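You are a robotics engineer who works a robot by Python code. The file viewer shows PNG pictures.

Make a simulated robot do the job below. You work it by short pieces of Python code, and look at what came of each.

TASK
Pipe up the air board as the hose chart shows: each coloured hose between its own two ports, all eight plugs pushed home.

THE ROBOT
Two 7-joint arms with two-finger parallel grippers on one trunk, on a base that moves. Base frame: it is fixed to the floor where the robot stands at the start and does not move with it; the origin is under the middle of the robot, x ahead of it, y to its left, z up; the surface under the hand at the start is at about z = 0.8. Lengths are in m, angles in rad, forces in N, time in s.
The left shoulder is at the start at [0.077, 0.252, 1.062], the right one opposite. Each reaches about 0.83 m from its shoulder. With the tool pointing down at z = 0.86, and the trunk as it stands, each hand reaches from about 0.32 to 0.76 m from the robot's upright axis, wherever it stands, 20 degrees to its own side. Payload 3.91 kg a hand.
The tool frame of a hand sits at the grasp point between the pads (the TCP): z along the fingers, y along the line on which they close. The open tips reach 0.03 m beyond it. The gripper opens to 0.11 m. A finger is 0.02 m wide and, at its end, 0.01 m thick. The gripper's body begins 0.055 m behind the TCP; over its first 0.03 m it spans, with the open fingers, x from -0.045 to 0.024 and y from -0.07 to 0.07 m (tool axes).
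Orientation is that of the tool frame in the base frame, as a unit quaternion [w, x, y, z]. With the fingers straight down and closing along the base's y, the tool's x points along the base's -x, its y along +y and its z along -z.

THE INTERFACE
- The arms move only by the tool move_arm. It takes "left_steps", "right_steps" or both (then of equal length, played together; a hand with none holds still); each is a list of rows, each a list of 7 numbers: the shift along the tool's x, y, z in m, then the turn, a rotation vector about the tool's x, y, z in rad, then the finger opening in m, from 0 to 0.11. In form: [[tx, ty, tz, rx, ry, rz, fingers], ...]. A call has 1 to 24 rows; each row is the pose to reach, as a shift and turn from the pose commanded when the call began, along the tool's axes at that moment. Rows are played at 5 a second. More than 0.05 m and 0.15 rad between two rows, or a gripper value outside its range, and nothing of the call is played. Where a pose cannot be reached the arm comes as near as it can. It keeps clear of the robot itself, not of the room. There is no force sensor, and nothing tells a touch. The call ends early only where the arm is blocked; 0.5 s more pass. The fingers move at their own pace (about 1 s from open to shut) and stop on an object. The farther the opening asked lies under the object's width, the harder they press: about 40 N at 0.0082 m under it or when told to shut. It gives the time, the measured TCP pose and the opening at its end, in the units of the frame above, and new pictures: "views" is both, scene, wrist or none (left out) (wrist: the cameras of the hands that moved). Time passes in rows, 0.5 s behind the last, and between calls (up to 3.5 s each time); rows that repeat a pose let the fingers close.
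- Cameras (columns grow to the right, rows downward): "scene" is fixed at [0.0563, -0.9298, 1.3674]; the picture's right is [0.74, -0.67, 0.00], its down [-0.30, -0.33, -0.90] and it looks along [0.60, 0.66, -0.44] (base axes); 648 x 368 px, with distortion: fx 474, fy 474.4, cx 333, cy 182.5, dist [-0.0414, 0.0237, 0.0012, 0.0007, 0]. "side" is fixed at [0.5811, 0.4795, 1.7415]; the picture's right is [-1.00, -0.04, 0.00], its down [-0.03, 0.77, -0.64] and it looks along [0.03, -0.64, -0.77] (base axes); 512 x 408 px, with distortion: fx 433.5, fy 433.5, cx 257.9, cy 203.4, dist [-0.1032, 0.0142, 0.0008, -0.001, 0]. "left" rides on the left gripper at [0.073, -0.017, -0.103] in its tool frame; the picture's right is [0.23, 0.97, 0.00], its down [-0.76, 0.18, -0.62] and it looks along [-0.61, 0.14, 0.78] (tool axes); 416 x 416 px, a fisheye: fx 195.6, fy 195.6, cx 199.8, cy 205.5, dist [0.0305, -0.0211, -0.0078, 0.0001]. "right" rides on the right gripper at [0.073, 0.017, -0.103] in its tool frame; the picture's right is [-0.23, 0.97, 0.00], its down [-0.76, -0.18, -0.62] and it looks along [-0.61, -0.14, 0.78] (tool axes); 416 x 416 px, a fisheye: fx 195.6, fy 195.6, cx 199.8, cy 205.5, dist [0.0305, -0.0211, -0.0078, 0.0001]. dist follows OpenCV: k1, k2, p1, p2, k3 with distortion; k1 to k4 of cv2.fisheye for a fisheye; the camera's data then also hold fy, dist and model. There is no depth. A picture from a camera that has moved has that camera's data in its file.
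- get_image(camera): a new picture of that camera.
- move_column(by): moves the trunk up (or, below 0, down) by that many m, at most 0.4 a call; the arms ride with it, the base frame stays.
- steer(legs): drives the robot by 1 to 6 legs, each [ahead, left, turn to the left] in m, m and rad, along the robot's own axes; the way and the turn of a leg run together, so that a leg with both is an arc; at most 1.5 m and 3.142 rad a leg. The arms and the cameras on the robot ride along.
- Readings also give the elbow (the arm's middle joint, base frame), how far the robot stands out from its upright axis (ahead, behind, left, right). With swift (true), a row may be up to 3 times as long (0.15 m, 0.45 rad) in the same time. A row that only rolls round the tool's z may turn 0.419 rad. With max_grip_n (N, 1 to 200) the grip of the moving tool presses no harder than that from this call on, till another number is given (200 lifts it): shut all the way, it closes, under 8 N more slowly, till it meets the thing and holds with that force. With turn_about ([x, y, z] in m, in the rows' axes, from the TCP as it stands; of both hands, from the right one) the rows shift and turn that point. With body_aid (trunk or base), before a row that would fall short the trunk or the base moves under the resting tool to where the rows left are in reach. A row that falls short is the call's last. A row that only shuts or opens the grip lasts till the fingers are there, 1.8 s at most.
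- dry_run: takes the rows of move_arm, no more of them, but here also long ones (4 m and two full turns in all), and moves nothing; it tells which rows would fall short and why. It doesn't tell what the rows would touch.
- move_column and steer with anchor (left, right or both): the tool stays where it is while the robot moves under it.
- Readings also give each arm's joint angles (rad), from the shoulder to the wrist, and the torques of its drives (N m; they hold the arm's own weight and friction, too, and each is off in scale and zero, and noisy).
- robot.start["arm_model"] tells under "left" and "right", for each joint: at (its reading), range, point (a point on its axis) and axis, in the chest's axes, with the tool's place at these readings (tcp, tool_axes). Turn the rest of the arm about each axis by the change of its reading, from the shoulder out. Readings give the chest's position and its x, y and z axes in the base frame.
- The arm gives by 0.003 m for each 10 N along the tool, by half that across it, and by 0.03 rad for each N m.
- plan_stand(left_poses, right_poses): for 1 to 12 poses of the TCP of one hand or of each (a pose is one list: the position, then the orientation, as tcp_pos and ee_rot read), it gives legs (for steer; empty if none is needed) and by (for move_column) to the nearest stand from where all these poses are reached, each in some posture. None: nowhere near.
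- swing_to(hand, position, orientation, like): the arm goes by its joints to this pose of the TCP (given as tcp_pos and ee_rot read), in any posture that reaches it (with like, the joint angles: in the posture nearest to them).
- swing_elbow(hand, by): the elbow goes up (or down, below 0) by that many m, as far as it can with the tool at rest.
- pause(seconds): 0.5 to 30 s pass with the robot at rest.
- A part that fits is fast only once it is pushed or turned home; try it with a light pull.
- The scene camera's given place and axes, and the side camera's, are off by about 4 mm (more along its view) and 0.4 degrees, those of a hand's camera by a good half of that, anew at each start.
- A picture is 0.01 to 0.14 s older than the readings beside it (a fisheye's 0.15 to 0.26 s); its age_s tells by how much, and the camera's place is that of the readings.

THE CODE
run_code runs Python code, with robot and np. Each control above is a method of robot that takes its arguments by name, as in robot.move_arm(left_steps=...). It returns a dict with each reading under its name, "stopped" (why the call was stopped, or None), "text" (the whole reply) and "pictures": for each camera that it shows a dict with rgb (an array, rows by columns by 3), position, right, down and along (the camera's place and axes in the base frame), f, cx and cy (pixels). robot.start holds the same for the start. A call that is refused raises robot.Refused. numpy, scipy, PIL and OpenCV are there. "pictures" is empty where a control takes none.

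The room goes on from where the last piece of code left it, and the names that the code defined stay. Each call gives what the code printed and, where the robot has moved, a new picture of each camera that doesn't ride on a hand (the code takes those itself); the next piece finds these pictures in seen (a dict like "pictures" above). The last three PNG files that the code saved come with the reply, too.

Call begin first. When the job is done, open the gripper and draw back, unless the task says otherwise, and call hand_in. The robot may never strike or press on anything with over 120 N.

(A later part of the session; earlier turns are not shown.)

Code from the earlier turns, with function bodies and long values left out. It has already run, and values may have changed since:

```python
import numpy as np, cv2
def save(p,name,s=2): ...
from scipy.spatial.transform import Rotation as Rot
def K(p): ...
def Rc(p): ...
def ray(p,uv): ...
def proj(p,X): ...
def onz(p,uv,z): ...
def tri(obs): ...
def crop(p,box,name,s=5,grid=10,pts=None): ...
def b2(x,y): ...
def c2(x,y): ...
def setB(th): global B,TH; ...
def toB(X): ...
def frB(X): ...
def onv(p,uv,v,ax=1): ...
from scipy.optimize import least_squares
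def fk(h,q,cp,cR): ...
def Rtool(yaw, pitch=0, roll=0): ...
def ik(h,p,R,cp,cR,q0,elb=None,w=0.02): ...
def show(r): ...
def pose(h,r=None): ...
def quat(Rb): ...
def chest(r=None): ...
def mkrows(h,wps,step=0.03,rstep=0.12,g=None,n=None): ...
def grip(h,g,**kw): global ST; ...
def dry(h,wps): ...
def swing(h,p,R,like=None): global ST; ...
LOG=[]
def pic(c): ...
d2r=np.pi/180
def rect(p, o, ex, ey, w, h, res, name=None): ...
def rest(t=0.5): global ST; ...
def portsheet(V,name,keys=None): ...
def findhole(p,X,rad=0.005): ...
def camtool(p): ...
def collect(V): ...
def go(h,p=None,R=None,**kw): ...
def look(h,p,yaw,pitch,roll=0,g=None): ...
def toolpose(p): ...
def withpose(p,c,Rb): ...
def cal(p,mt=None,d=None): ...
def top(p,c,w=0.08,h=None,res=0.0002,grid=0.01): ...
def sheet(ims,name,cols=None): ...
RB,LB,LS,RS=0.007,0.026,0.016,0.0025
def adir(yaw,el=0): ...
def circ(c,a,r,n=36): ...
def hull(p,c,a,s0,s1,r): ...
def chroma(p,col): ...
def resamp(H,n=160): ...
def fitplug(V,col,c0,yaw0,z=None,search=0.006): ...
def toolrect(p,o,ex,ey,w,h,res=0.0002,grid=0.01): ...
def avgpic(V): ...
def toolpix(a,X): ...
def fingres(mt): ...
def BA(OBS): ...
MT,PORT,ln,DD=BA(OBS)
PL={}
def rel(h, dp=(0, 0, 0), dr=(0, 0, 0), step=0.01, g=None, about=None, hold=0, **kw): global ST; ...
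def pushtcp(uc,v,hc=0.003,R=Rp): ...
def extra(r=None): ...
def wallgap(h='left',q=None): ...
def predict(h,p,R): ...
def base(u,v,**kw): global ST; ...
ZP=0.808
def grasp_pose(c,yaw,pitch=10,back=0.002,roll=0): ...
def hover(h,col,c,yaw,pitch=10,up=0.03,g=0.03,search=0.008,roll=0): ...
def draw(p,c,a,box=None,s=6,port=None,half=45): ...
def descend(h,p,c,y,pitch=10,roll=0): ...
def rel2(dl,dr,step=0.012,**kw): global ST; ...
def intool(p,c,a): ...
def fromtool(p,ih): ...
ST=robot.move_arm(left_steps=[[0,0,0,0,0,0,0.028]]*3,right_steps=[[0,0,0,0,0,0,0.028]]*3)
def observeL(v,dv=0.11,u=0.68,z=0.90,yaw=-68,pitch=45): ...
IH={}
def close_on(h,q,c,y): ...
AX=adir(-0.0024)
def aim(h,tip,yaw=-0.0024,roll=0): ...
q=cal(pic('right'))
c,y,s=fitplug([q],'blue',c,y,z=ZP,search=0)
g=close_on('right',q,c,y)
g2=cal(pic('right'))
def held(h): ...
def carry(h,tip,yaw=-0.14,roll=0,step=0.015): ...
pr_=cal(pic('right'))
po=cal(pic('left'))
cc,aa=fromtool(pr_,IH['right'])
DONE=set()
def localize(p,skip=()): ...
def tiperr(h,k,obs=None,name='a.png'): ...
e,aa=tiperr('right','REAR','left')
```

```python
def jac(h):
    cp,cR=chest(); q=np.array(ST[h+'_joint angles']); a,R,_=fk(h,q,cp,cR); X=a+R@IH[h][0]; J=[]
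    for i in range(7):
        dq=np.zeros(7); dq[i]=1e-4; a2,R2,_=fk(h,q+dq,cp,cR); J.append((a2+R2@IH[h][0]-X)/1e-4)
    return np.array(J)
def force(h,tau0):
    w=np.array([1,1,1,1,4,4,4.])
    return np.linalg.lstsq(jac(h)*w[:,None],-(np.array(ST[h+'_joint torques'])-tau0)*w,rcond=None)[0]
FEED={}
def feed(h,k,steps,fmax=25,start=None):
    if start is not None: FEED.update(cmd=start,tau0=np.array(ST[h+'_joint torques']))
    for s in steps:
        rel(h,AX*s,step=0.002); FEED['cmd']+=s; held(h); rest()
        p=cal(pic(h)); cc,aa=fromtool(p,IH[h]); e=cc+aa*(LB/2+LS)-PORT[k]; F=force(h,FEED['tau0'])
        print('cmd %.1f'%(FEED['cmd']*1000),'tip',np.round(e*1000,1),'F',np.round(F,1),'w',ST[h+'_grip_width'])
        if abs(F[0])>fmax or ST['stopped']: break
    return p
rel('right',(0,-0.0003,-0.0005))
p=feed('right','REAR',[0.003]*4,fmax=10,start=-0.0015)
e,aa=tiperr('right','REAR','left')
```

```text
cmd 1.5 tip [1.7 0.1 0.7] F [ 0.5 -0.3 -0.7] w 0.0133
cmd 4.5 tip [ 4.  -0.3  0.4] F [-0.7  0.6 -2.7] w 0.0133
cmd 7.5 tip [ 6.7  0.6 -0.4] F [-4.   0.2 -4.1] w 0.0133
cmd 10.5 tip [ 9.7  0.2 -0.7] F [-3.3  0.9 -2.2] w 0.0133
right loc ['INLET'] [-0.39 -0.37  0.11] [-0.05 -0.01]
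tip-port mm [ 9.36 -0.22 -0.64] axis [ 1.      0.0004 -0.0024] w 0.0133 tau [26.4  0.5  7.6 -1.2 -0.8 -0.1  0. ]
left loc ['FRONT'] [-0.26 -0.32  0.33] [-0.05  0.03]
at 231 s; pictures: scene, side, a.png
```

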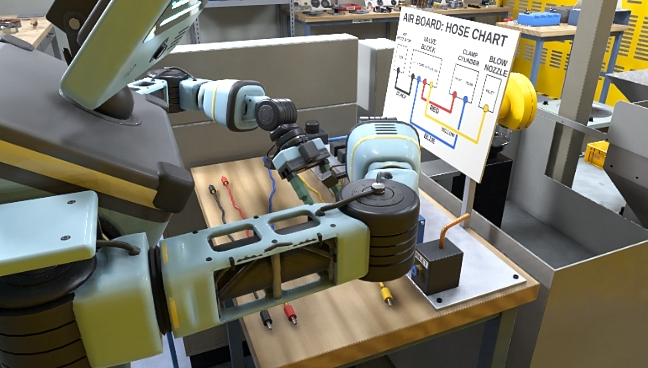

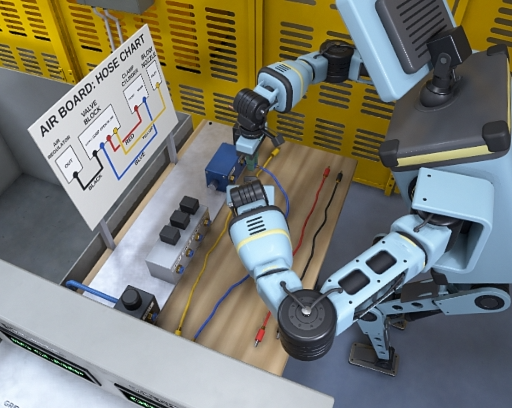

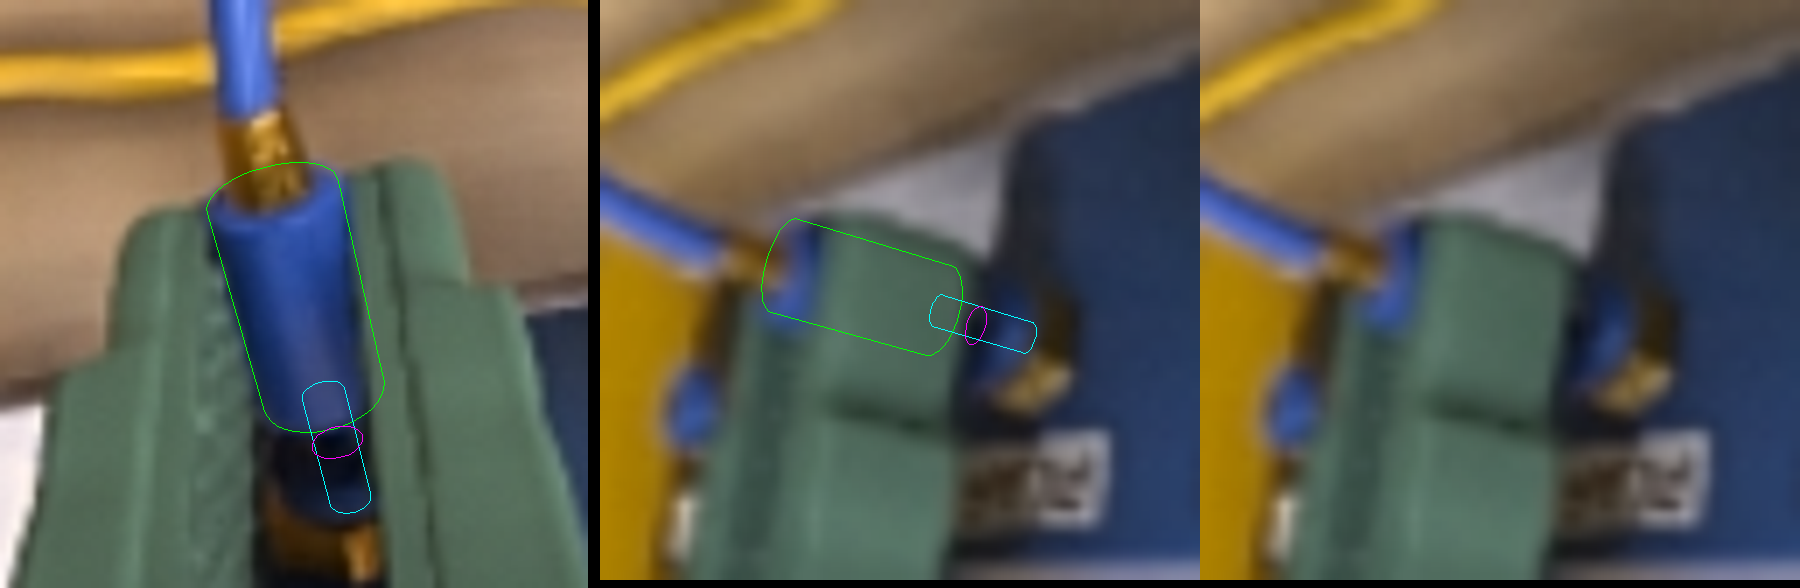

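```python
p=feed('right','REAR',[0.002]*5,fmax=25)
e,aa=tiperr('right','REAR','left')
```

```text
cmd 12.5 tip [11.2  0.3 -0.4] F [-5.6  0.7 -4.2] w 0.0133
cmd 14.5 tip [11.7  0.5 -0.1] F [-7.8  0.6 -2.4] w 0.0133
cmd 16.5 tip [12.3  0.5 -0.5] F [-11.   -0.2  -3.8] w 0.0133
cmd 18.5 tip [12.5  0.7 -0.4] F [-13.4  -0.1  -2.6] w 0.0133
cmd 20.5 tip [17.2 -0.2 -0.6] F [-9.8 -0.6 -2.9] w 0.0133
no holes
tip-port mm [17.23 -0.17 -0.59] axis [ 0.9999 -0.0006 -0.0102] w 0.0133 tau [28.3  2.1  7.9 -2.1 -1.9 -0.9  0. ]
left loc ['FRONT'] [-0.49 -0.36 -0.03] [-0.07 -0.01]
at 236 s; pictures: scene, side, a.png
```

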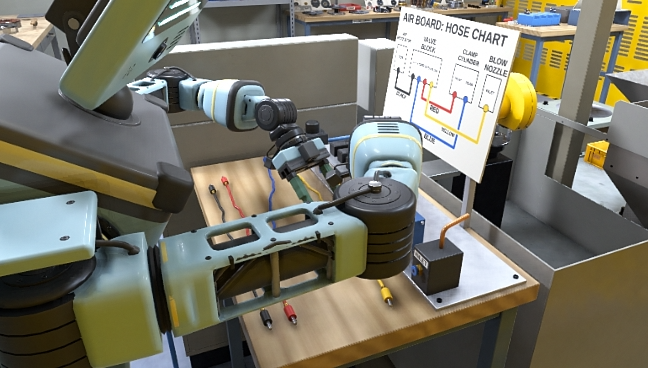

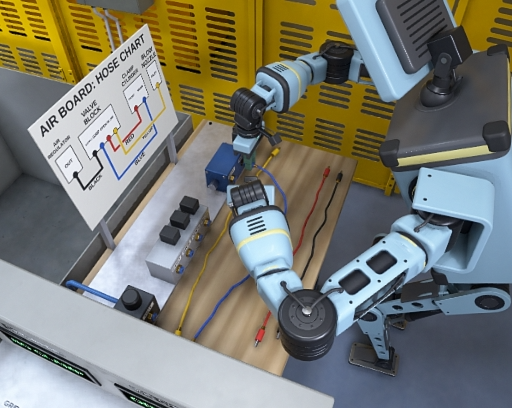

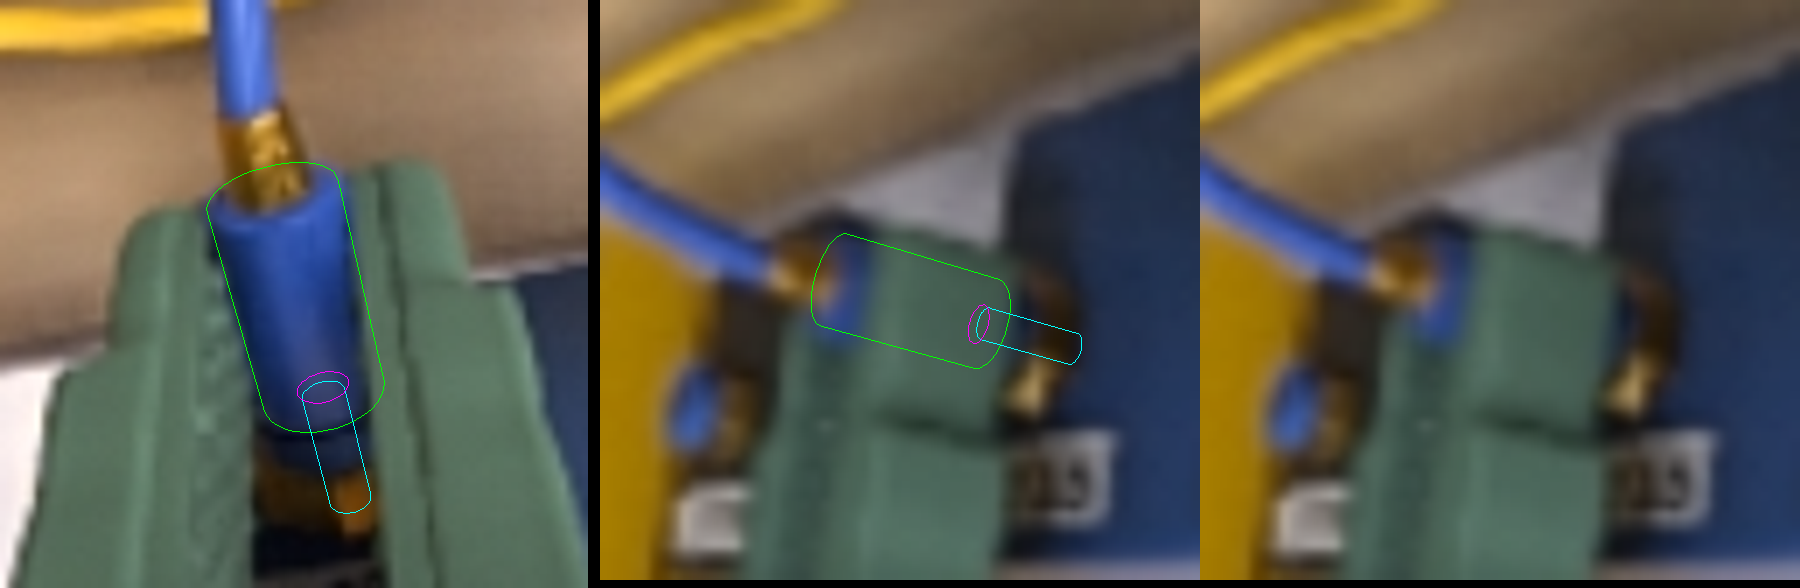

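```python
p=feed('right','REAR',[0.002,0.002],fmax=25)
p=feed('right','REAR',[-0.0075,-0.002,-0.002,-0.001],fmax=12)
```

```text
cmd 22.5 tip [17.5  0.7 -0.1] F [-12.7  -0.7  -4.8] w 0.0133
cmd 24.5 tip [17.7 -0.  -0.5] F [-17.9  -1.3  -3. ] w 0.0133
cmd 17.0 tip [17.4  0.3 -0.2] F [-0.   0.5 -1.8] w 0.0133
cmd 15.0 tip [17.4  0.8 -0.2] F [ 4.9  1.1 -1.3] w 0.0133
cmd 13.0 tip [17.6  0.1  0.2] F [ 9.8  2.2 -2.6] w 0.0133
cmd 12.0 tip [15.7 -0.3 -0.5] F [ 8.9  2.1 -2.9] w 0.0133
at 242 s; pictures: scene, side
```

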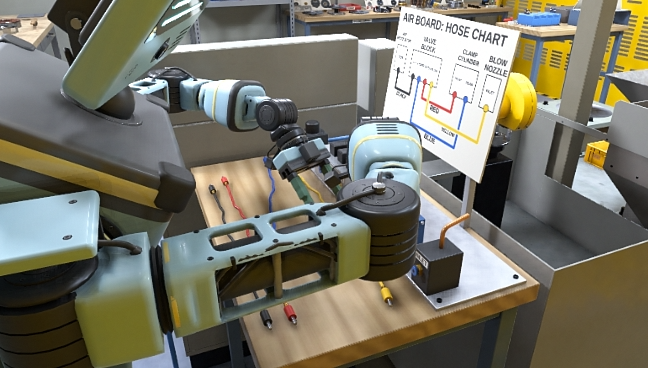

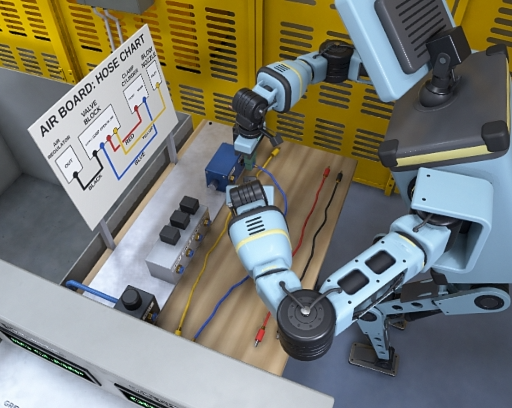

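```python
p=feed('right','REAR',[0.005,0.003,0.003,0.002],fmax=25)
p=feed('right','REAR',[-0.0068],fmax=25)
grip('right',0.028); rest(); pa=cal(pic('right'))
rel('right',(-0.003,0,0.03)); rest()
DONE.add('REAR')
pb=localize(pic('right')); po=localize(pic('left'))
ch=PORT['REAR']-AX*(LB/2-0.0015)
sheet([draw(pa,ch,AX,s=7,half=40),draw(pb,ch,AX,s=7,half=40),draw(po,ch,AX,s=10,half=28),crop(po,(*(proj(po,frB(ch))-28),*(proj(po,frB(ch))+28)),None,10,0)],'a.png',2)
```

```text
cmd 17.0 tip [16.4  0.2 -0.3] F [-2.7  0.8 -3.6] w 0.0133
cmd 20.0 tip [16.   0.1 -1.1] F [-9.9  0.3 -3.9] w 0.0133
cmd 23.0 tip [17.  -0.4 -0.4] F [-14.6  -0.4  -4.6] w 0.0133
cmd 25.0 tip [17.2  0.1 -0.1] F [-19.7  -1.1  -2.9] w 0.0133
cmd 18.2 tip [17.4 -0.4  0.2] F [-2.5  1.  -2. ] w 0.0133
no holes
left loc ['FRONT'] [-0.06  0.03 -0.2 ] [-0.   -0.02]
at 251 s; pictures: scene, side, a.png
```

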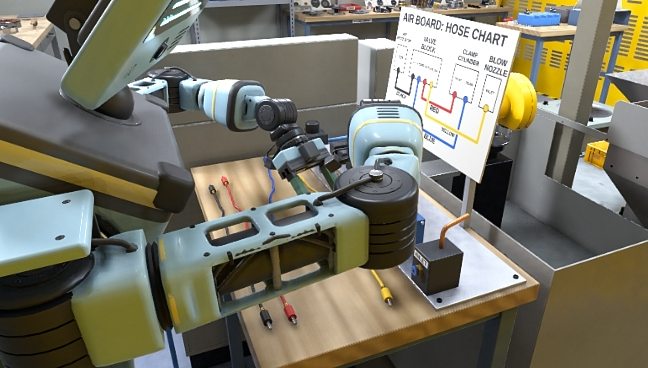

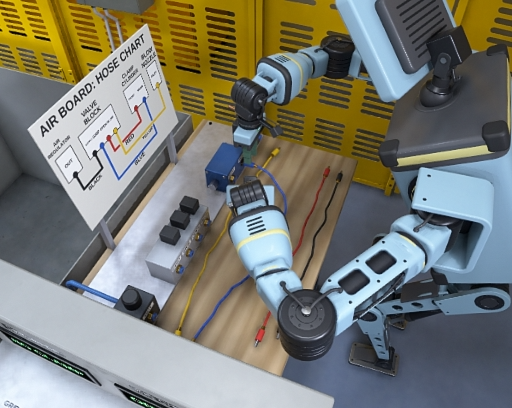

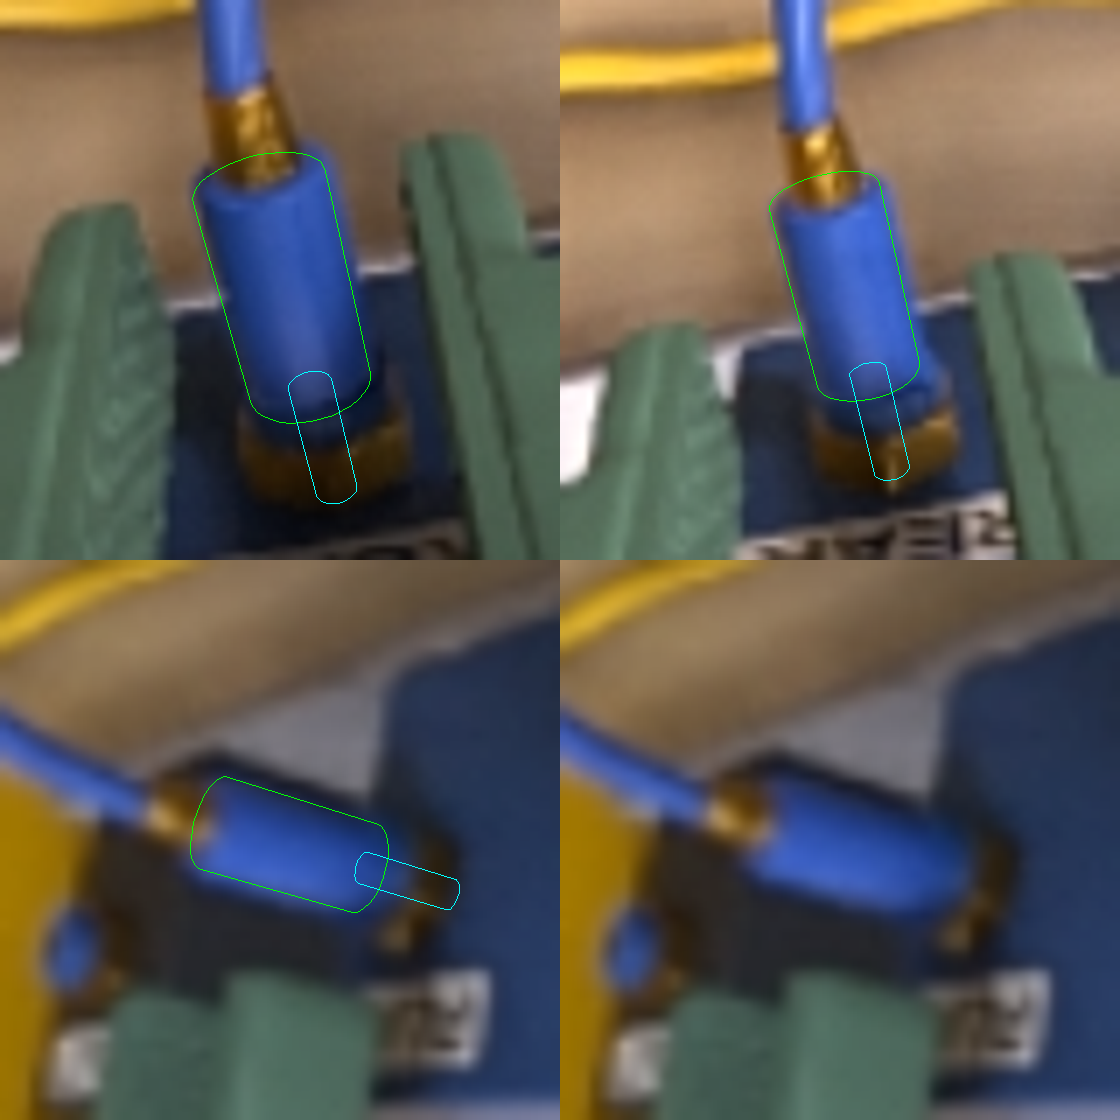

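```python
def pick(h,col,c,y,g=0.028,search=0.008,back=0.002):
    c,y,p=hover(h,col,c,y,pitch=0,g=g,search=search)
    T,R=grasp_pose(c,y,0,back); T[2]=0.830
    d=T-p['tp']; rel(h,[d[0],d[1],d[2]+0.014],Rot.from_matrix(R@p['tR'].T).as_rotvec()); rest()
    q=cal(pic(h)); c,y,s=fitplug([q],col,c,y,z=ZP,search=0.002)
    T,R=grasp_pose(c,y,0,back); T[2]=0.830; d=T-q['tp']
    rel(h,[d[0],d[1],0.5*(d[2]-0.014)+0.0025],Rot.from_matrix(R@q['tR'].T).as_rotvec(),step=0.004); rest()
    px=[]
    for i in range(7):
        q=cal(pic(h)); cc,yy,s=fitplug([q],col,c,y,z=ZP,search=0); px.append(proj(q,frB(cc))[1])
        if i and px[-1]-px[-2]<0.25: break
        rel(h,(0,0,-0.001)); rest()
    dd=np.diff(px); ex=sum(np.clip(1-dd[-2:]/0.68,0,1))*0.001
    rel(h,(0,0,ex+0.0001)); rest(); q=cal(pic(h)); cc,yy,s=fitplug([q],col,c,y,z=ZP,search=0)
    print('px',np.round(px,2),np.round(proj(q,frB(cc)),2),'up',ex,'tp',q['tp'],'s',s)
    # in-hand place from the known contact height
    q2=cal(q,d=np.array([0,0,0.8302-q['tp'][2],0,0,0])); cc,yy,s=fitplug([q2],col,c,y,z=ZP-0.0003,search=0)
    print(intool(q2,cc,adir(yy)))
    g=close_on(h,q2,cc,yy)
    rel(h,(0,0,0.02),step=0.005); rest(); held(h); g2=cal(pic(h))
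    sheet([draw(p,c,adir(y)),draw(g,*fromtool(g,IH[h])),draw(g2,*fromtool(g2,IH[h]))],'a.png')
    return g2
observeL(PORT['FRONT'][1],dv=0.14)
go('right',(0.66,-0.24,0.91),Rtool(-30*d2r))
predict('right',*grasp_pose(PL['redR'][0],-np.pi/2,0))
g2=pick('right','red',*PL['redR']); show(ST)
```

```text
(np.float64(0.026), np.float64(0.278), array([0.383, 0.352, 1.053]))
pred right 0.0 [ 2.    0.41 -1.61  2.2  -1.72  1.56  0.22] (np.float64(0.636), np.float64(0.668), array([ 0.573, -0.565,  1.027]))
right red [ 0.5339 -0.2603  0.808 ] -89.8 59.2 
px [178.35 178.95 179.43 179.74 179.82] [202.68 179.64] up 0.001423200022910909 tp [ 0.5341 -0.2593  0.8301] s 45.29484028543933
(array([-0.0014, -0.0005,  0.0225]), array([-0.9999, -0.0114,  0.005 ]))
width 0.0132 (array([-0.0014,  0.    ,  0.0225]), array([-1.   ,  0.   ,  0.005]))
t 267.2 stopped None
left tcp [0.6796 0.041  0.9   ] yaw,roll,pitch [-68.1   0.1  45. ] grip 0.0703 elb [0.384 0.353 1.051] q [ 1.99  1.26 -1.52  2.01  1.92 -0.83 -0.62]
right tcp [ 0.5338 -0.2582  0.8502] yaw,roll,pitch [-89.   -0.2   0.3] grip 0.0132 elb [ 0.577 -0.564  1.056] q [ 2.1   0.4  -1.64  2.2  -1.64  1.52  0.22]
base [ 0.18  -0.208] 0.002 chest [ 0.2406 -0.209   1.0788]
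at 267 s; pictures: scene, side, a.png
```

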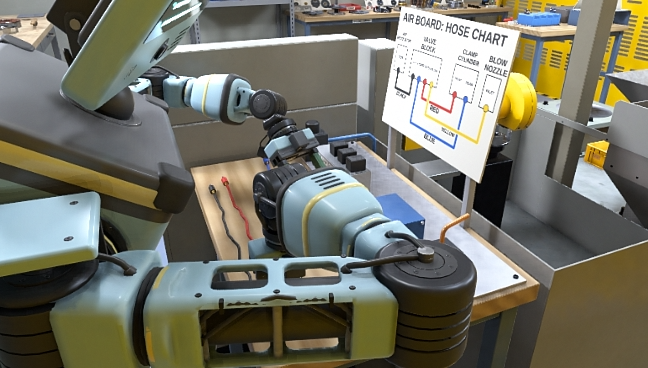

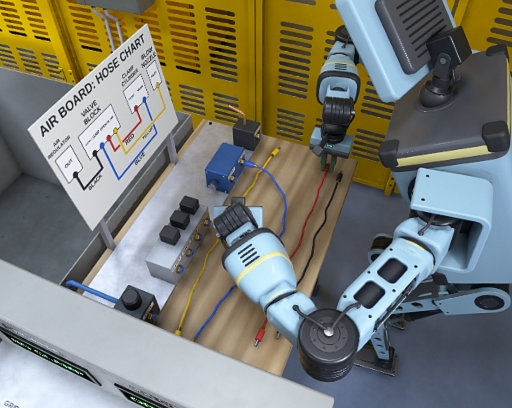

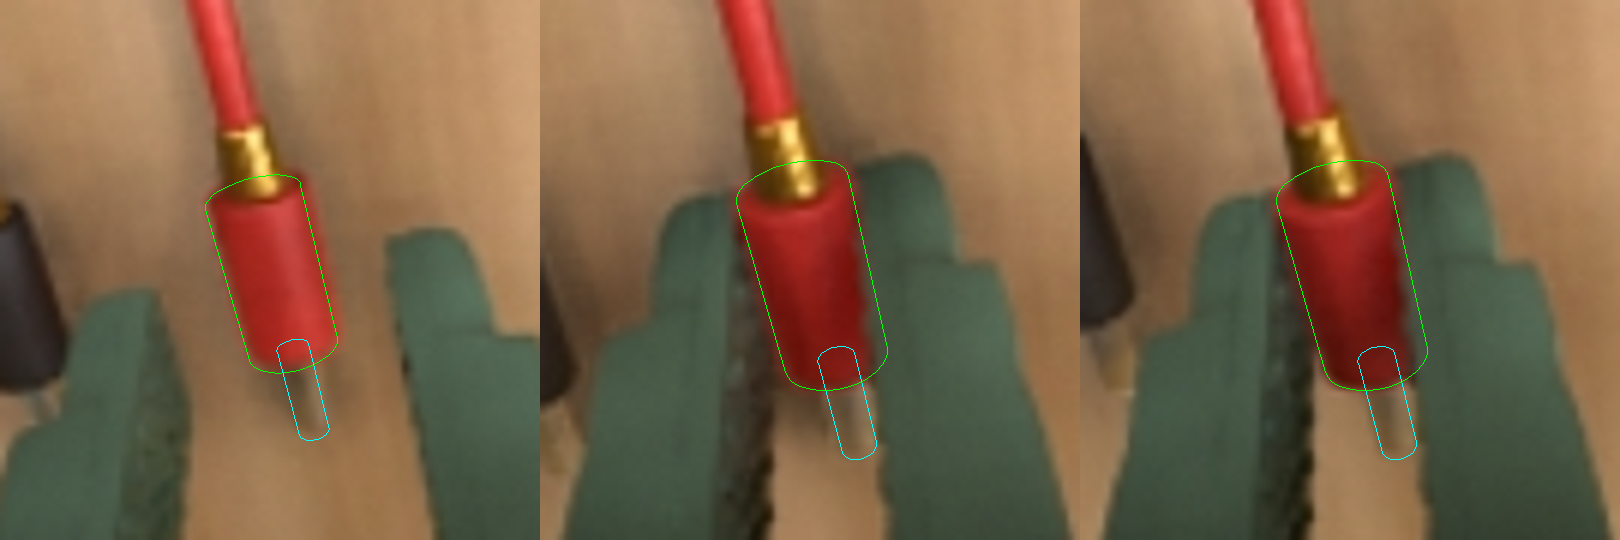

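```python
def lineup(h,k,obs,roll=0):
    carry(h,PORT[k]-[0.012,0,0],step=0.008,roll=roll)
    e,aa=tiperr(h,k,None,None)
    rel(h,np.array([-0.0025,0,0])-e,np.cross(aa,AX),step=0.004,about=PORT[k]+e)
    return tiperr(h,k,obs)
rel('right',(0.005,0.005,0.035),step=0.008); held('right')
carry('right',(0.60,-0.26,0.88),-75)
carry('right',(0.67,-0.17,0.885),-35)
carry('right',PORT['FRONT']-[0.035,0.0,-0.012])
e,aa=lineup('right','FRONT','left'); show(ST)
```

```text
no holes
tip-port mm [-11.37   1.09   0.57] axis [ 1.     -0.0027 -0.0009] w 0.0132 tau [24.3 -0.7  7.3 -0.4  0.   0.1 -0. ]
no holes
tip-port mm [-3.19 -1.1  -0.17] axis [ 1.     -0.0016 -0.0008] w 0.0132 tau [24.3 -1.7  6.9 -0.2 -0.   0.   0. ]
no holes
t 277.8 stopped None
left tcp [0.6796 0.041  0.9   ] yaw,roll,pitch [-67.9   0.1  44.9] grip 0.0703 elb [0.385 0.349 1.054] q [ 1.98  1.26 -1.52  2.01  1.92 -0.83 -0.63]
right tcp [ 0.7209 -0.0993  0.8726] yaw,roll,pitch [-0.1  0.   0.2] grip 0.0132 elb [ 0.582 -0.376  1.066] q [ 2.11 -0.17 -1.57  1.03 -1.58  1.56 -1.94]
base [ 0.18  -0.208] 0.002 chest [ 0.2399 -0.21    1.0806]
at 278 s; pictures: scene, side, a.png
```

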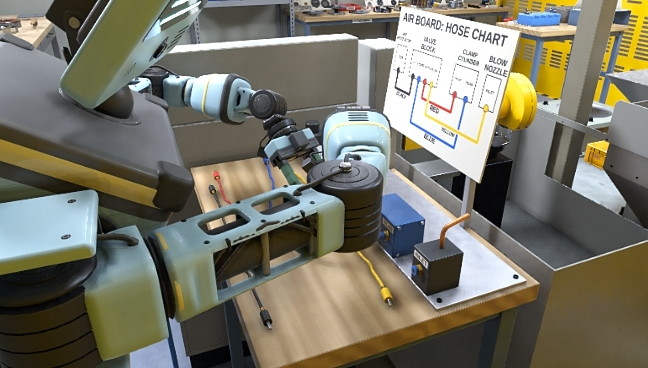

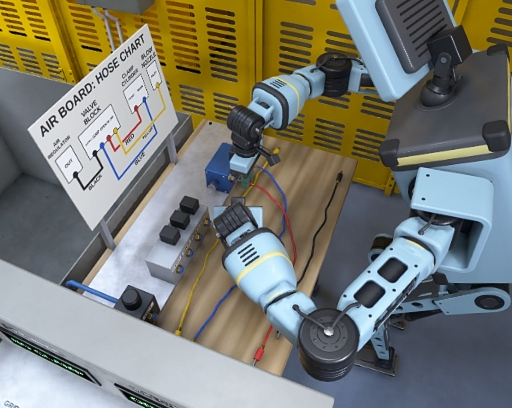

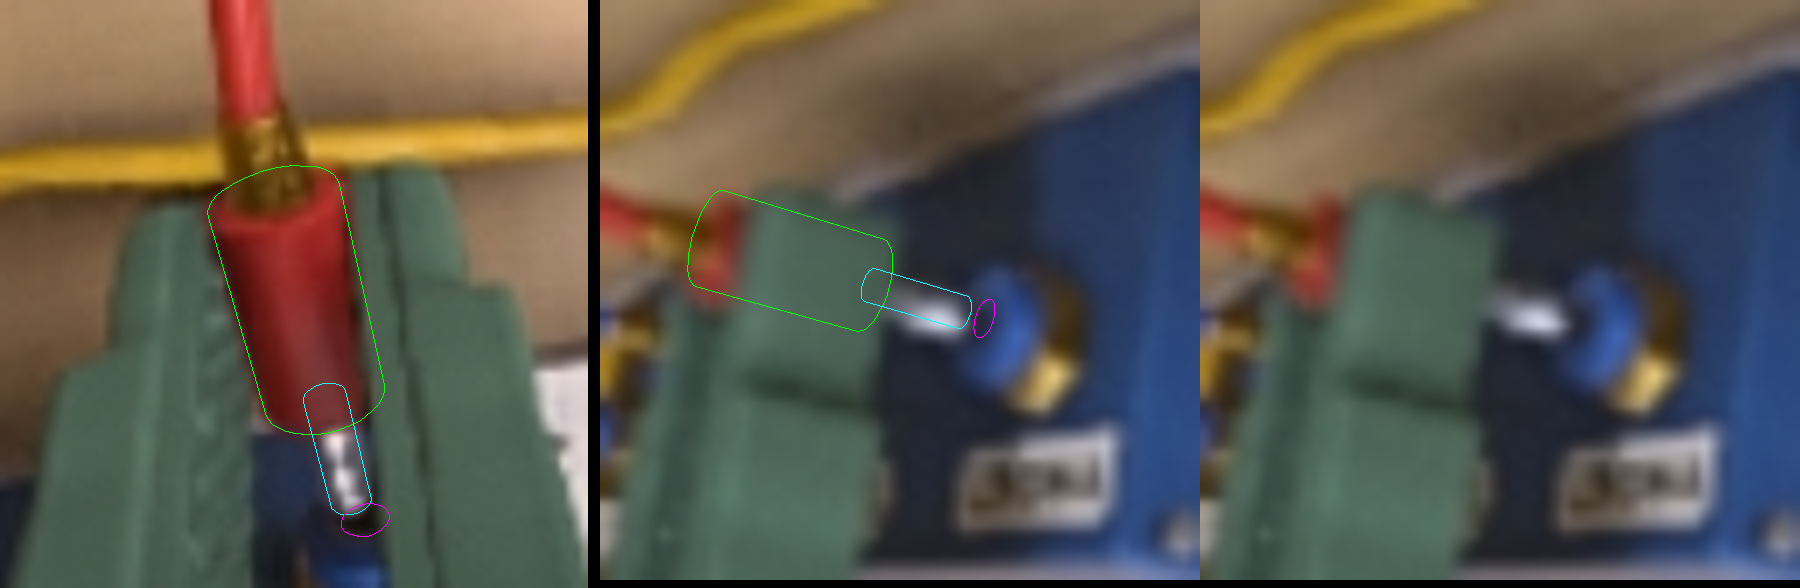

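```python
def insert(h,k,start):
    p=feed(h,k,[0.001-start,0.003,0.003,0.003],fmax=9,start=start)
    cc,aa=fromtool(p,IH[h]); e=cc+aa*(LB/2+LS)-PORT[k]
    if FEED['cmd']<0.0095 or e[0]<0.007: print('not entering'); return False
    for i in range(9):
        p=feed(h,k,[0.003 if i<2 else 0.002],fmax=30); cc,aa=fromtool(p,IH[h]); e=cc+aa*(LB/2+LS)-PORT[k]; F=force(h,FEED['tau0'])
        if (e[0]>0.0155 and F[0]<-16) or F[0]<-26: break
    return True
rel('right',(0,0.0008,-0.0002))
ok=insert('right','FRONT',-0.0028)
e,aa=tiperr('right','FRONT','left')
```

```text
cmd 1.0 tip [ 1.1 -0.1 -0.5] F [-0.2  0.1 -0.7] w 0.0132
cmd 4.0 tip [ 2.8  0.2 -0.6] F [-0.3  0.2 -0.7] w 0.0132
cmd 7.0 tip [ 5.3 -0.  -0.6] F [-2.8 -0.1 -0.6] w 0.0132
cmd 10.0 tip [ 8.6 -0.4 -0.6] F [-3.4  0.1 -0.7] w 0.0132
cmd 13.0 tip [10.9 -0.4 -0.1] F [-5.5 -1.2 -0.9] w 0.0132
cmd 16.0 tip [12.3  0.3 -0.3] F [-9.9  0.1 -1.2] w 0.0132
cmd 18.0 tip [13.7  0.4  0.1] F [-12.3  -1.   -1.4] w 0.0132
cmd 20.0 tip [14.7  1.  -0.9] F [-10.1   0.2  -2. ] w 0.0132
cmd 22.0 tip [16.7  0.7  0.1] F [-11.6  -0.2  -2.1] w 0.0132
cmd 24.0 tip [17.5  0.4  0.1] F [-15.3  -0.8  -1.5] w 0.0132
cmd 26.0 tip [17.1  0.3  0.3] F [-19.8  -1.7  -2.7] w 0.0132
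no holes
tip-port mm [17.17  0.27  0.33] axis [ 0.9998 -0.0047 -0.0176] w 0.0132 tau [29.8  6.2  6.4 -3.2 -3.5 -2.3 -0.1]
no holes
at 291 s; pictures: scene, side, a.png
```

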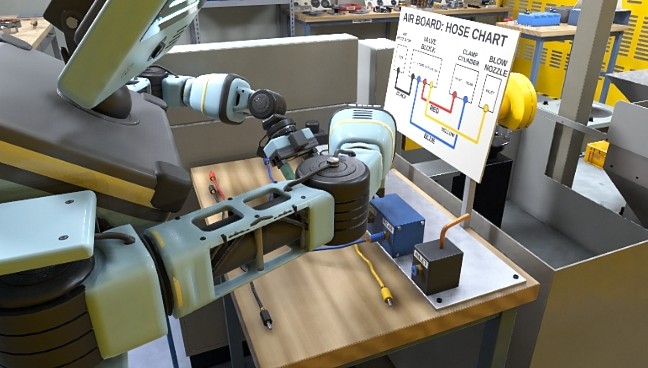

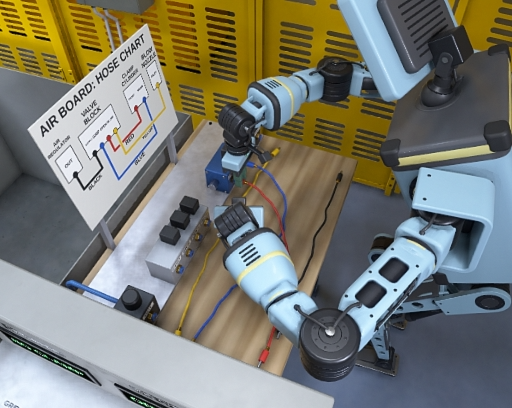

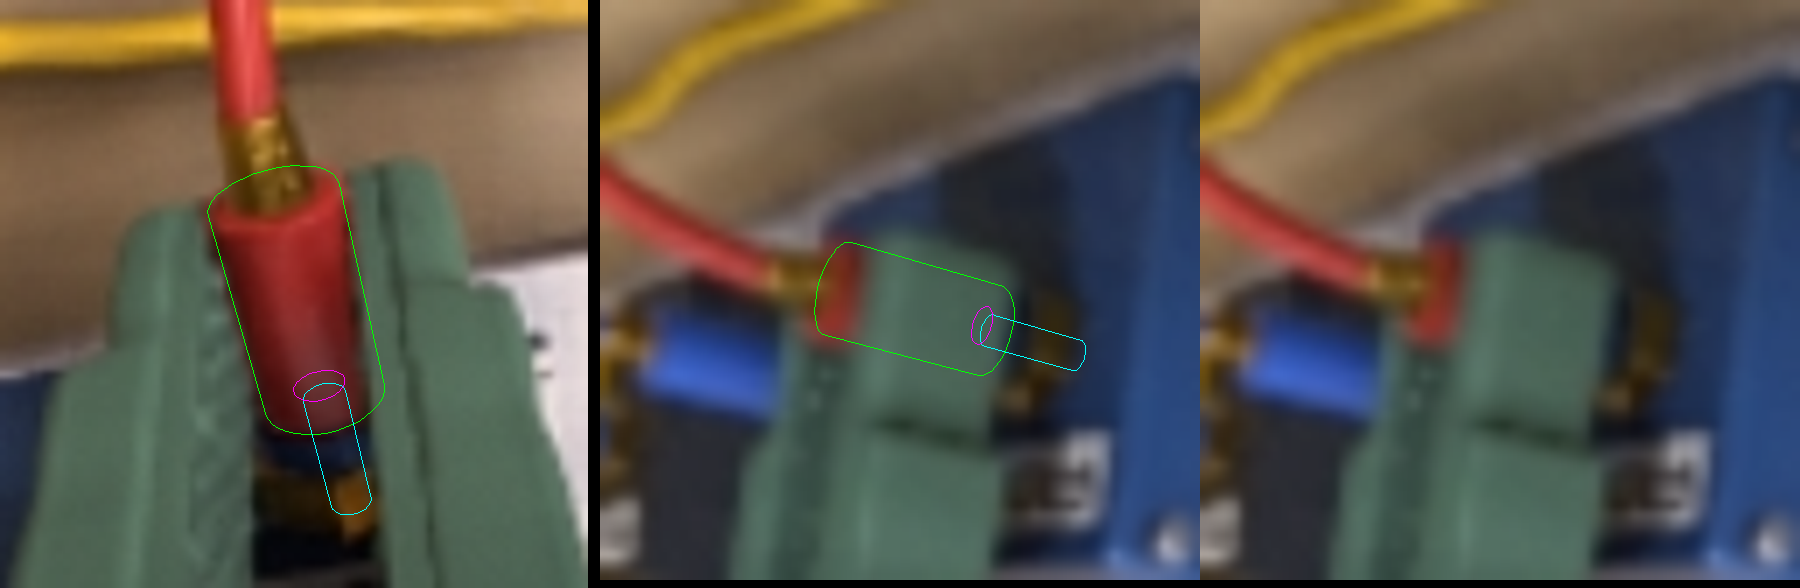

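```python
def finish(h,k,obs=None,col=None,g=0.026):
    F=force(h,FEED['tau0']); n=F[0]/2400   # to neutral
    feed(h,k,[n,-0.0022],fmax=30)
    feed(h,k,[0.0022+0.006,-0.0055],fmax=30)
    grip(h,g); rest(); pa=cal(pic(h))
    rel(h,(-0.003,0,0.035)); rest(); DONE.add(k)
    pb=localize(pic(h)); ch=PORT[k]-AX*(LB/2-0.0007)
    ims=[draw(pa,ch,AX,s=7,half=40),draw(pb,ch,AX,s=7,half=40)]
    if obs:
        po=localize(pic(obs)); uv=proj(po,frB(ch)); ims+=[crop(po,(*(uv-28),*(uv+28)),None,10,0)]
    sheet(ims,'a.png')
finish('right','FRONT','left')
```

```text
cmd 17.7 tip [16.8  0.5  0.5] F [-2.7  1.  -1.3] w 0.0132
cmd 15.5 tip [16.7  1.1  0.2] F [ 2.2  1.8 -0.7] w 0.0132
cmd 23.7 tip [16.4  0.5  0.4] F [-15.5  -0.6  -1.3] w 0.0132
cmd 18.2 tip [16.7  0.8 -0.1] F [-2.7  1.1 -1.2] w 0.0132
no holes
no holes
at 300 s; pictures: scene, side, a.png
```

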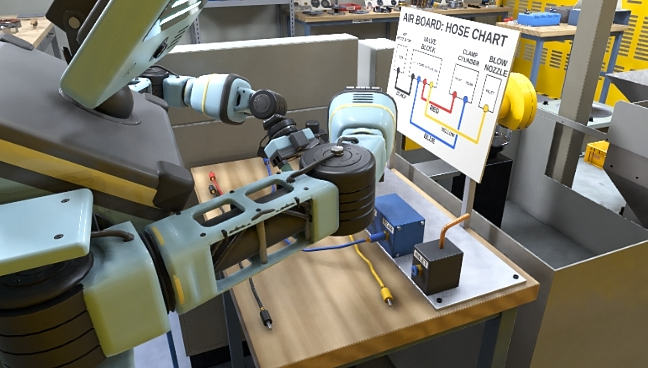

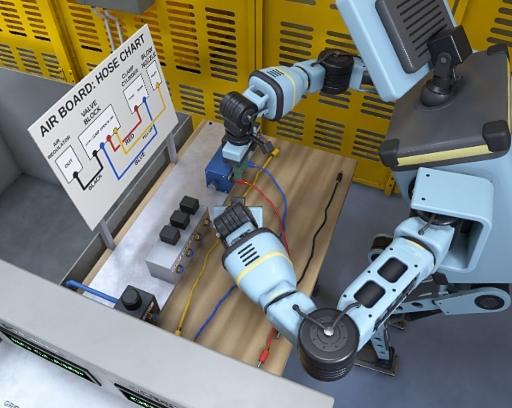

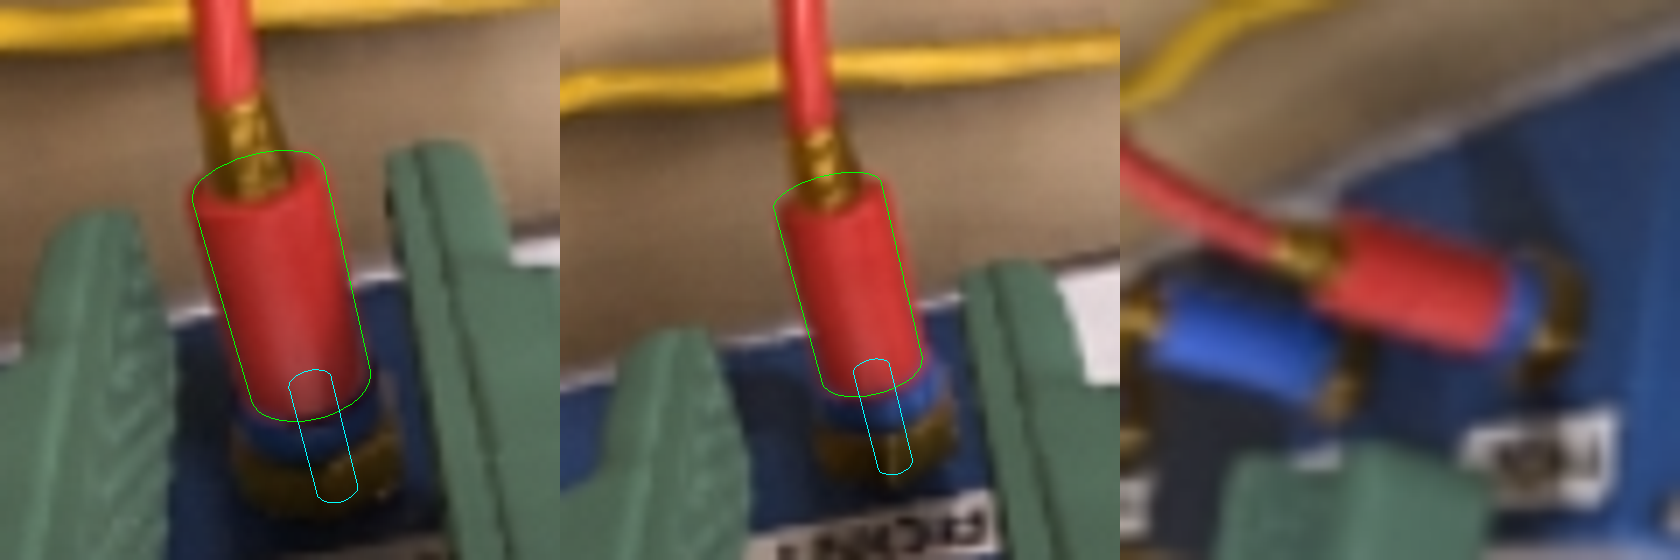

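```python
def lineup(h,k,obs,roll=0):
    carry(h,PORT[k]-[0.014,0,0],step=0.008,roll=roll)
    e,aa=tiperr(h,k,None,None); est=e.copy(); n=1
    for i,u in enumerate((-0.009,-0.005,-0.0025)):
        tgt=np.array([u,0,0]); rel(h,tgt-est,np.cross(aa,AX) if i==0 else (0,0,0),step=0.004,about=PORT[k]+est)
        e,aa=tiperr(h,k,obs if i==2 else None,'a.png' if i==2 else None); n+=1; est=tgt+(e-tgt)/n
    print('est',np.round(est*1000,2)); return est
rel('right',(-0.02,0,0.02))
observeL(PORT['INLET'][1],dv=0.20,z=0.935,pitch=40) if False else None
go('right',(0.69,-0.26,0.925),Rtool(-40*d2r))
g2=pick('right','yellow',(0.697,-0.282,ZP),-104.7*d2r); show(ST)
```

```text
right yellow [ 0.7048 -0.2831  0.808 ] -106.0 56.3 
px [178.35 179.14 179.76 180.51 180.51] [203.65 180.48] up 0.001 tp [ 0.7058 -0.2813  0.8301] s 49.09271306240392
(array([-0.0024,  0.0001,  0.0225]), array([-1.    ,  0.0042, -0.0022]))
width 0.0134 (array([-0.0024,  0.    ,  0.0225]), array([-1.    ,  0.    , -0.0022]))
t 316.0 stopped None
left tcp [0.6795 0.0419 0.8992] yaw,roll,pitch [-68.    0.1  45. ] grip 0.0703 elb [0.383 0.354 1.05 ] q [ 1.99  1.26 -1.51  2.01  1.93 -0.83 -0.62]
right tcp [ 0.7066 -0.2812  0.8486] yaw,roll,pitch [-102.8   -0.1   -0.2] grip 0.0133 elb [ 0.577 -0.56   1.057] q [ 2.1   0.4  -1.62  1.62 -1.6   1.52 -0.12]
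base [ 0.18  -0.208] 0.002 chest [ 0.241  -0.2096  1.0761]
at 316 s; pictures: scene, side, a.png
```

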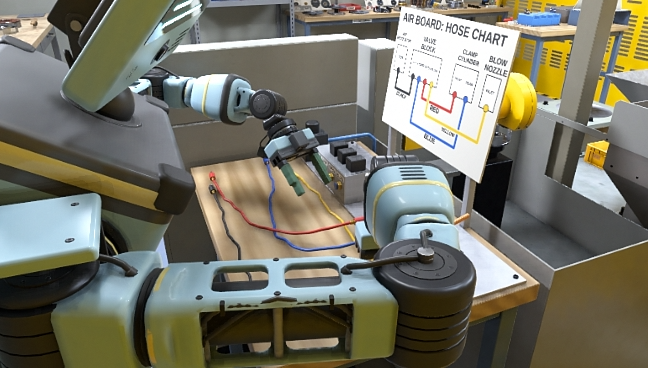

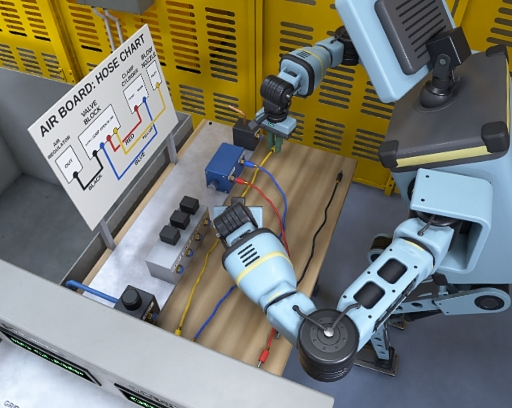

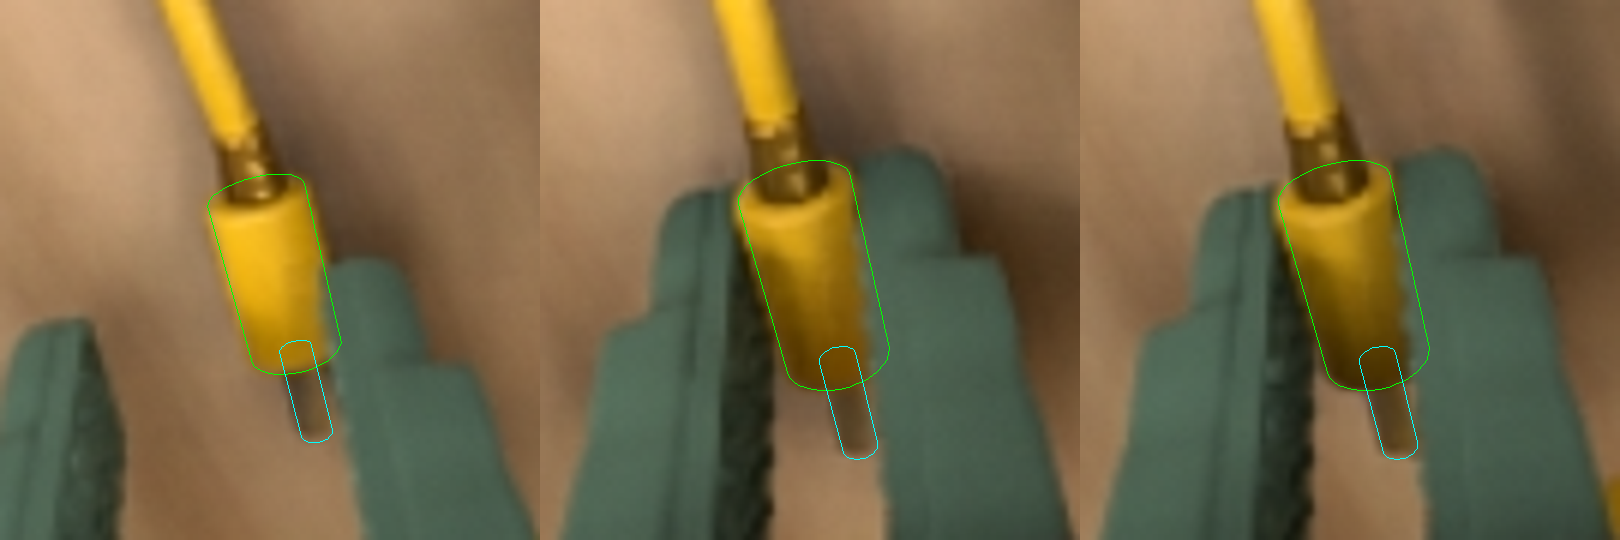

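```python
carry('right',(0.695,-0.318,0.848),-70)
carry('right',(0.715,-0.297,0.853),-20)
est=lineup('right','INLET',None); show(ST)
p=LOG[-1]; save(p,'b.png',2)
```

```text
no holes
tip-port mm [-14.75  -0.36  -0.09] axis [ 1.     -0.0041  0.0029] w 0.0134 tau [23.9 -0.1  8.3 -0.3  0.   0.1  0. ]
no holes
tip-port mm [-9.69 -0.14  0.19] axis [ 1.     -0.004   0.0027] w 0.0134 tau [23.9 -0.3  8.5 -0.4  0.1  0.   0. ]
no holes
tip-port mm [-5.01  1.41 -0.08] axis [ 1.     -0.0047  0.0022] w 0.0134 tau [23.7  0.3  8.5 -0.4 -0.   0.  -0. ]
no holes
tip-port mm [-2.38  0.8  -0.27] axis [ 1.     -0.0048  0.0018] w 0.0134 tau [24.  -0.3  8.3 -0.3  0.1  0.   0. ]
est [-2.47  0.2  -0.07]
t 326.2 stopped None
left tcp [0.6795 0.0419 0.8992] yaw,roll,pitch [-68.1   0.1  45. ] grip 0.0703 elb [0.383 0.351 1.05 ] q [ 1.99  1.26 -1.51  2.01  1.93 -0.84 -0.62]
right tcp [ 0.7192 -0.2864  0.8725] yaw,roll,pitch [-0.3 -0.1  0. ] grip 0.0134 elb [ 0.577 -0.56   1.071] q [ 2.14  0.39 -1.6   1.58 -1.56  1.55 -1.95]
base [ 0.18  -0.208] 0.002 chest [ 0.241  -0.2088  1.0769]
at 326 s; pictures: scene, side, a.png, b.png
```

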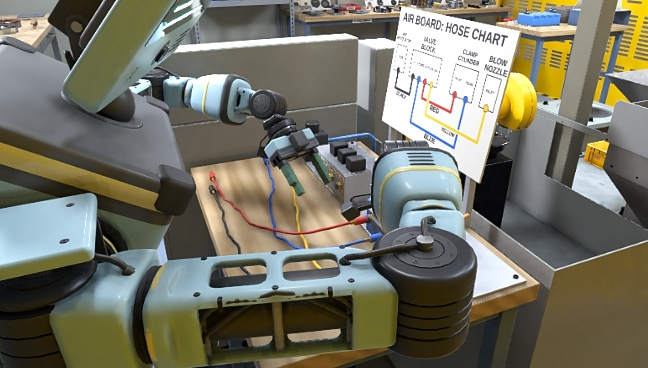

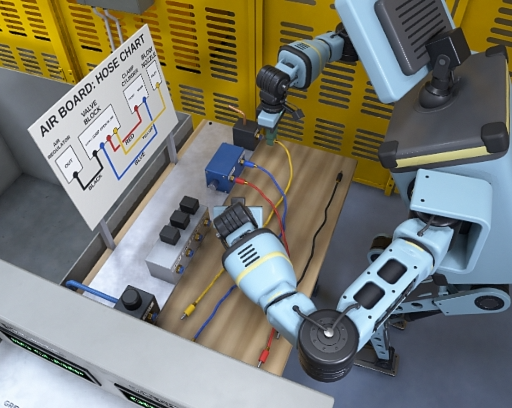

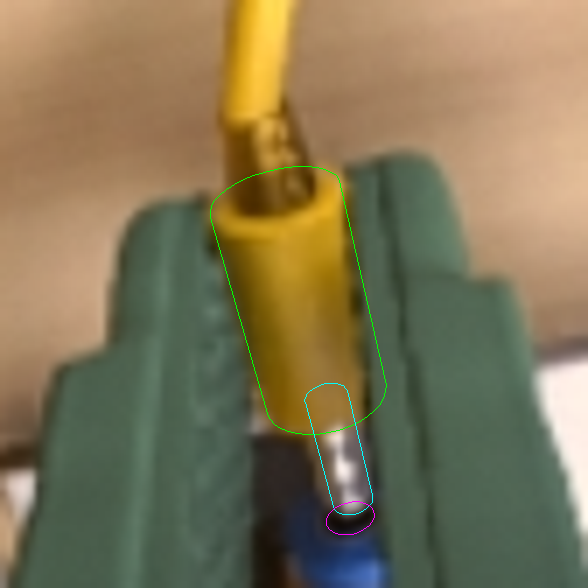

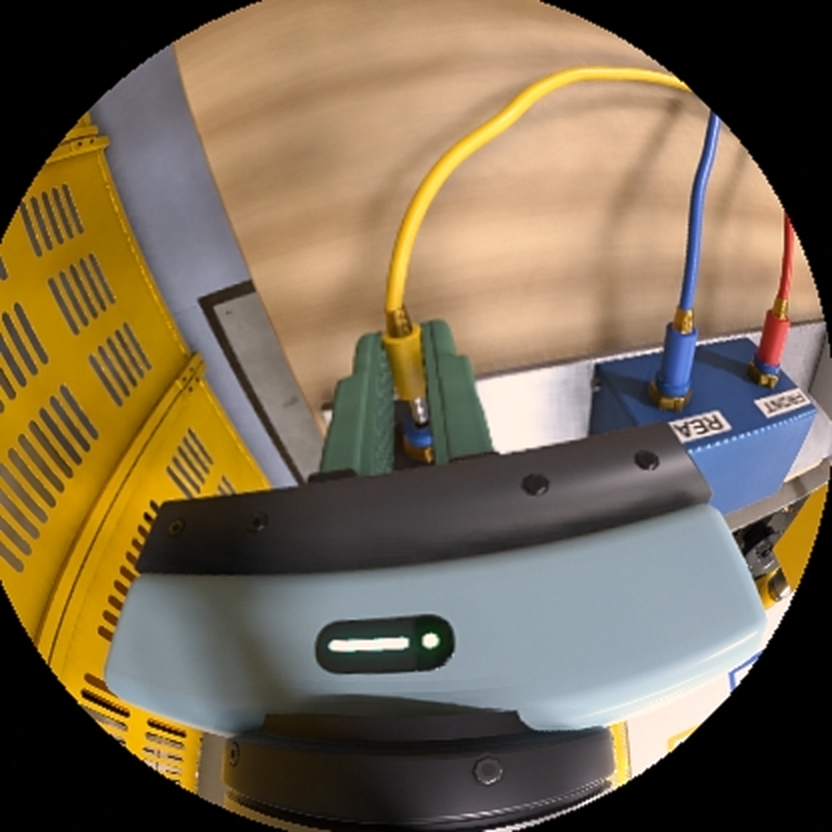

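```python
rel('right',(0,-0.0005,0))
ok=insert('right','INLET',-0.0025)
e,aa=tiperr('right','INLET',None,'b.png')
if ok and e[0]>0.0155: finish('right','INLET')
```

```text
cmd 1.0 tip [ 1.5 -0.5  0.1] F [ 0.1  0.3 -1.1] w 0.0134
cmd 4.0 tip [ 3.2 -0.3 -0.4] F [-2.1  0.3 -2.6] w 0.0133
cmd 7.0 tip [ 6.5 -0.3 -0.8] F [-2.9  1.1 -3.9] w 0.0133
cmd 10.0 tip [ 9.5 -0.3 -0.4] F [-3.7  1.5 -4.1] w 0.0133
cmd 13.0 tip [11.5  0.5 -0.4] F [-5.7  0.6 -4.2] w 0.0133
cmd 16.0 tip [12.6  1.  -1.3] F [-9.8 -0.2 -3.9] w 0.0133
cmd 18.0 tip [13.7  0.1 -0.8] F [-12.6   0.3  -3.9] w 0.0133
cmd 20.0 tip [16.9 -0.2 -1.4] F [-9.4 -0.9 -2. ] w 0.0133
cmd 22.0 tip [18.3  0.2 -0.6] F [-12.1   0.2  -4.6] w 0.0133
cmd 24.0 tip [17.9  0.  -0.7] F [-16.1   0.7  -4.6] w 0.0133
no holes
tip-port mm [17.93  0.01 -0.63] axis [ 0.9999  0.0006 -0.0157] w 0.0133 tau [29.9  2.6  9.7 -3.3 -3.2 -1.3  0. ]
cmd 17.3 tip [17.8 -0.1 -1. ] F [-0.5  0.6 -4.5] w 0.0133
cmd 15.1 tip [18.   0.4 -0.5] F [ 5.   0.8 -4.9] w 0.0133
cmd 23.3 tip [18.   0.1 -0.9] F [-13.3  -0.5  -4.8] w 0.0133
cmd 17.8 tip [18.   0.2 -0.7] F [-0.2  0.5 -4.8] w 0.0133
no holes
at 347 s; pictures: scene, side, b.png, a.png
```

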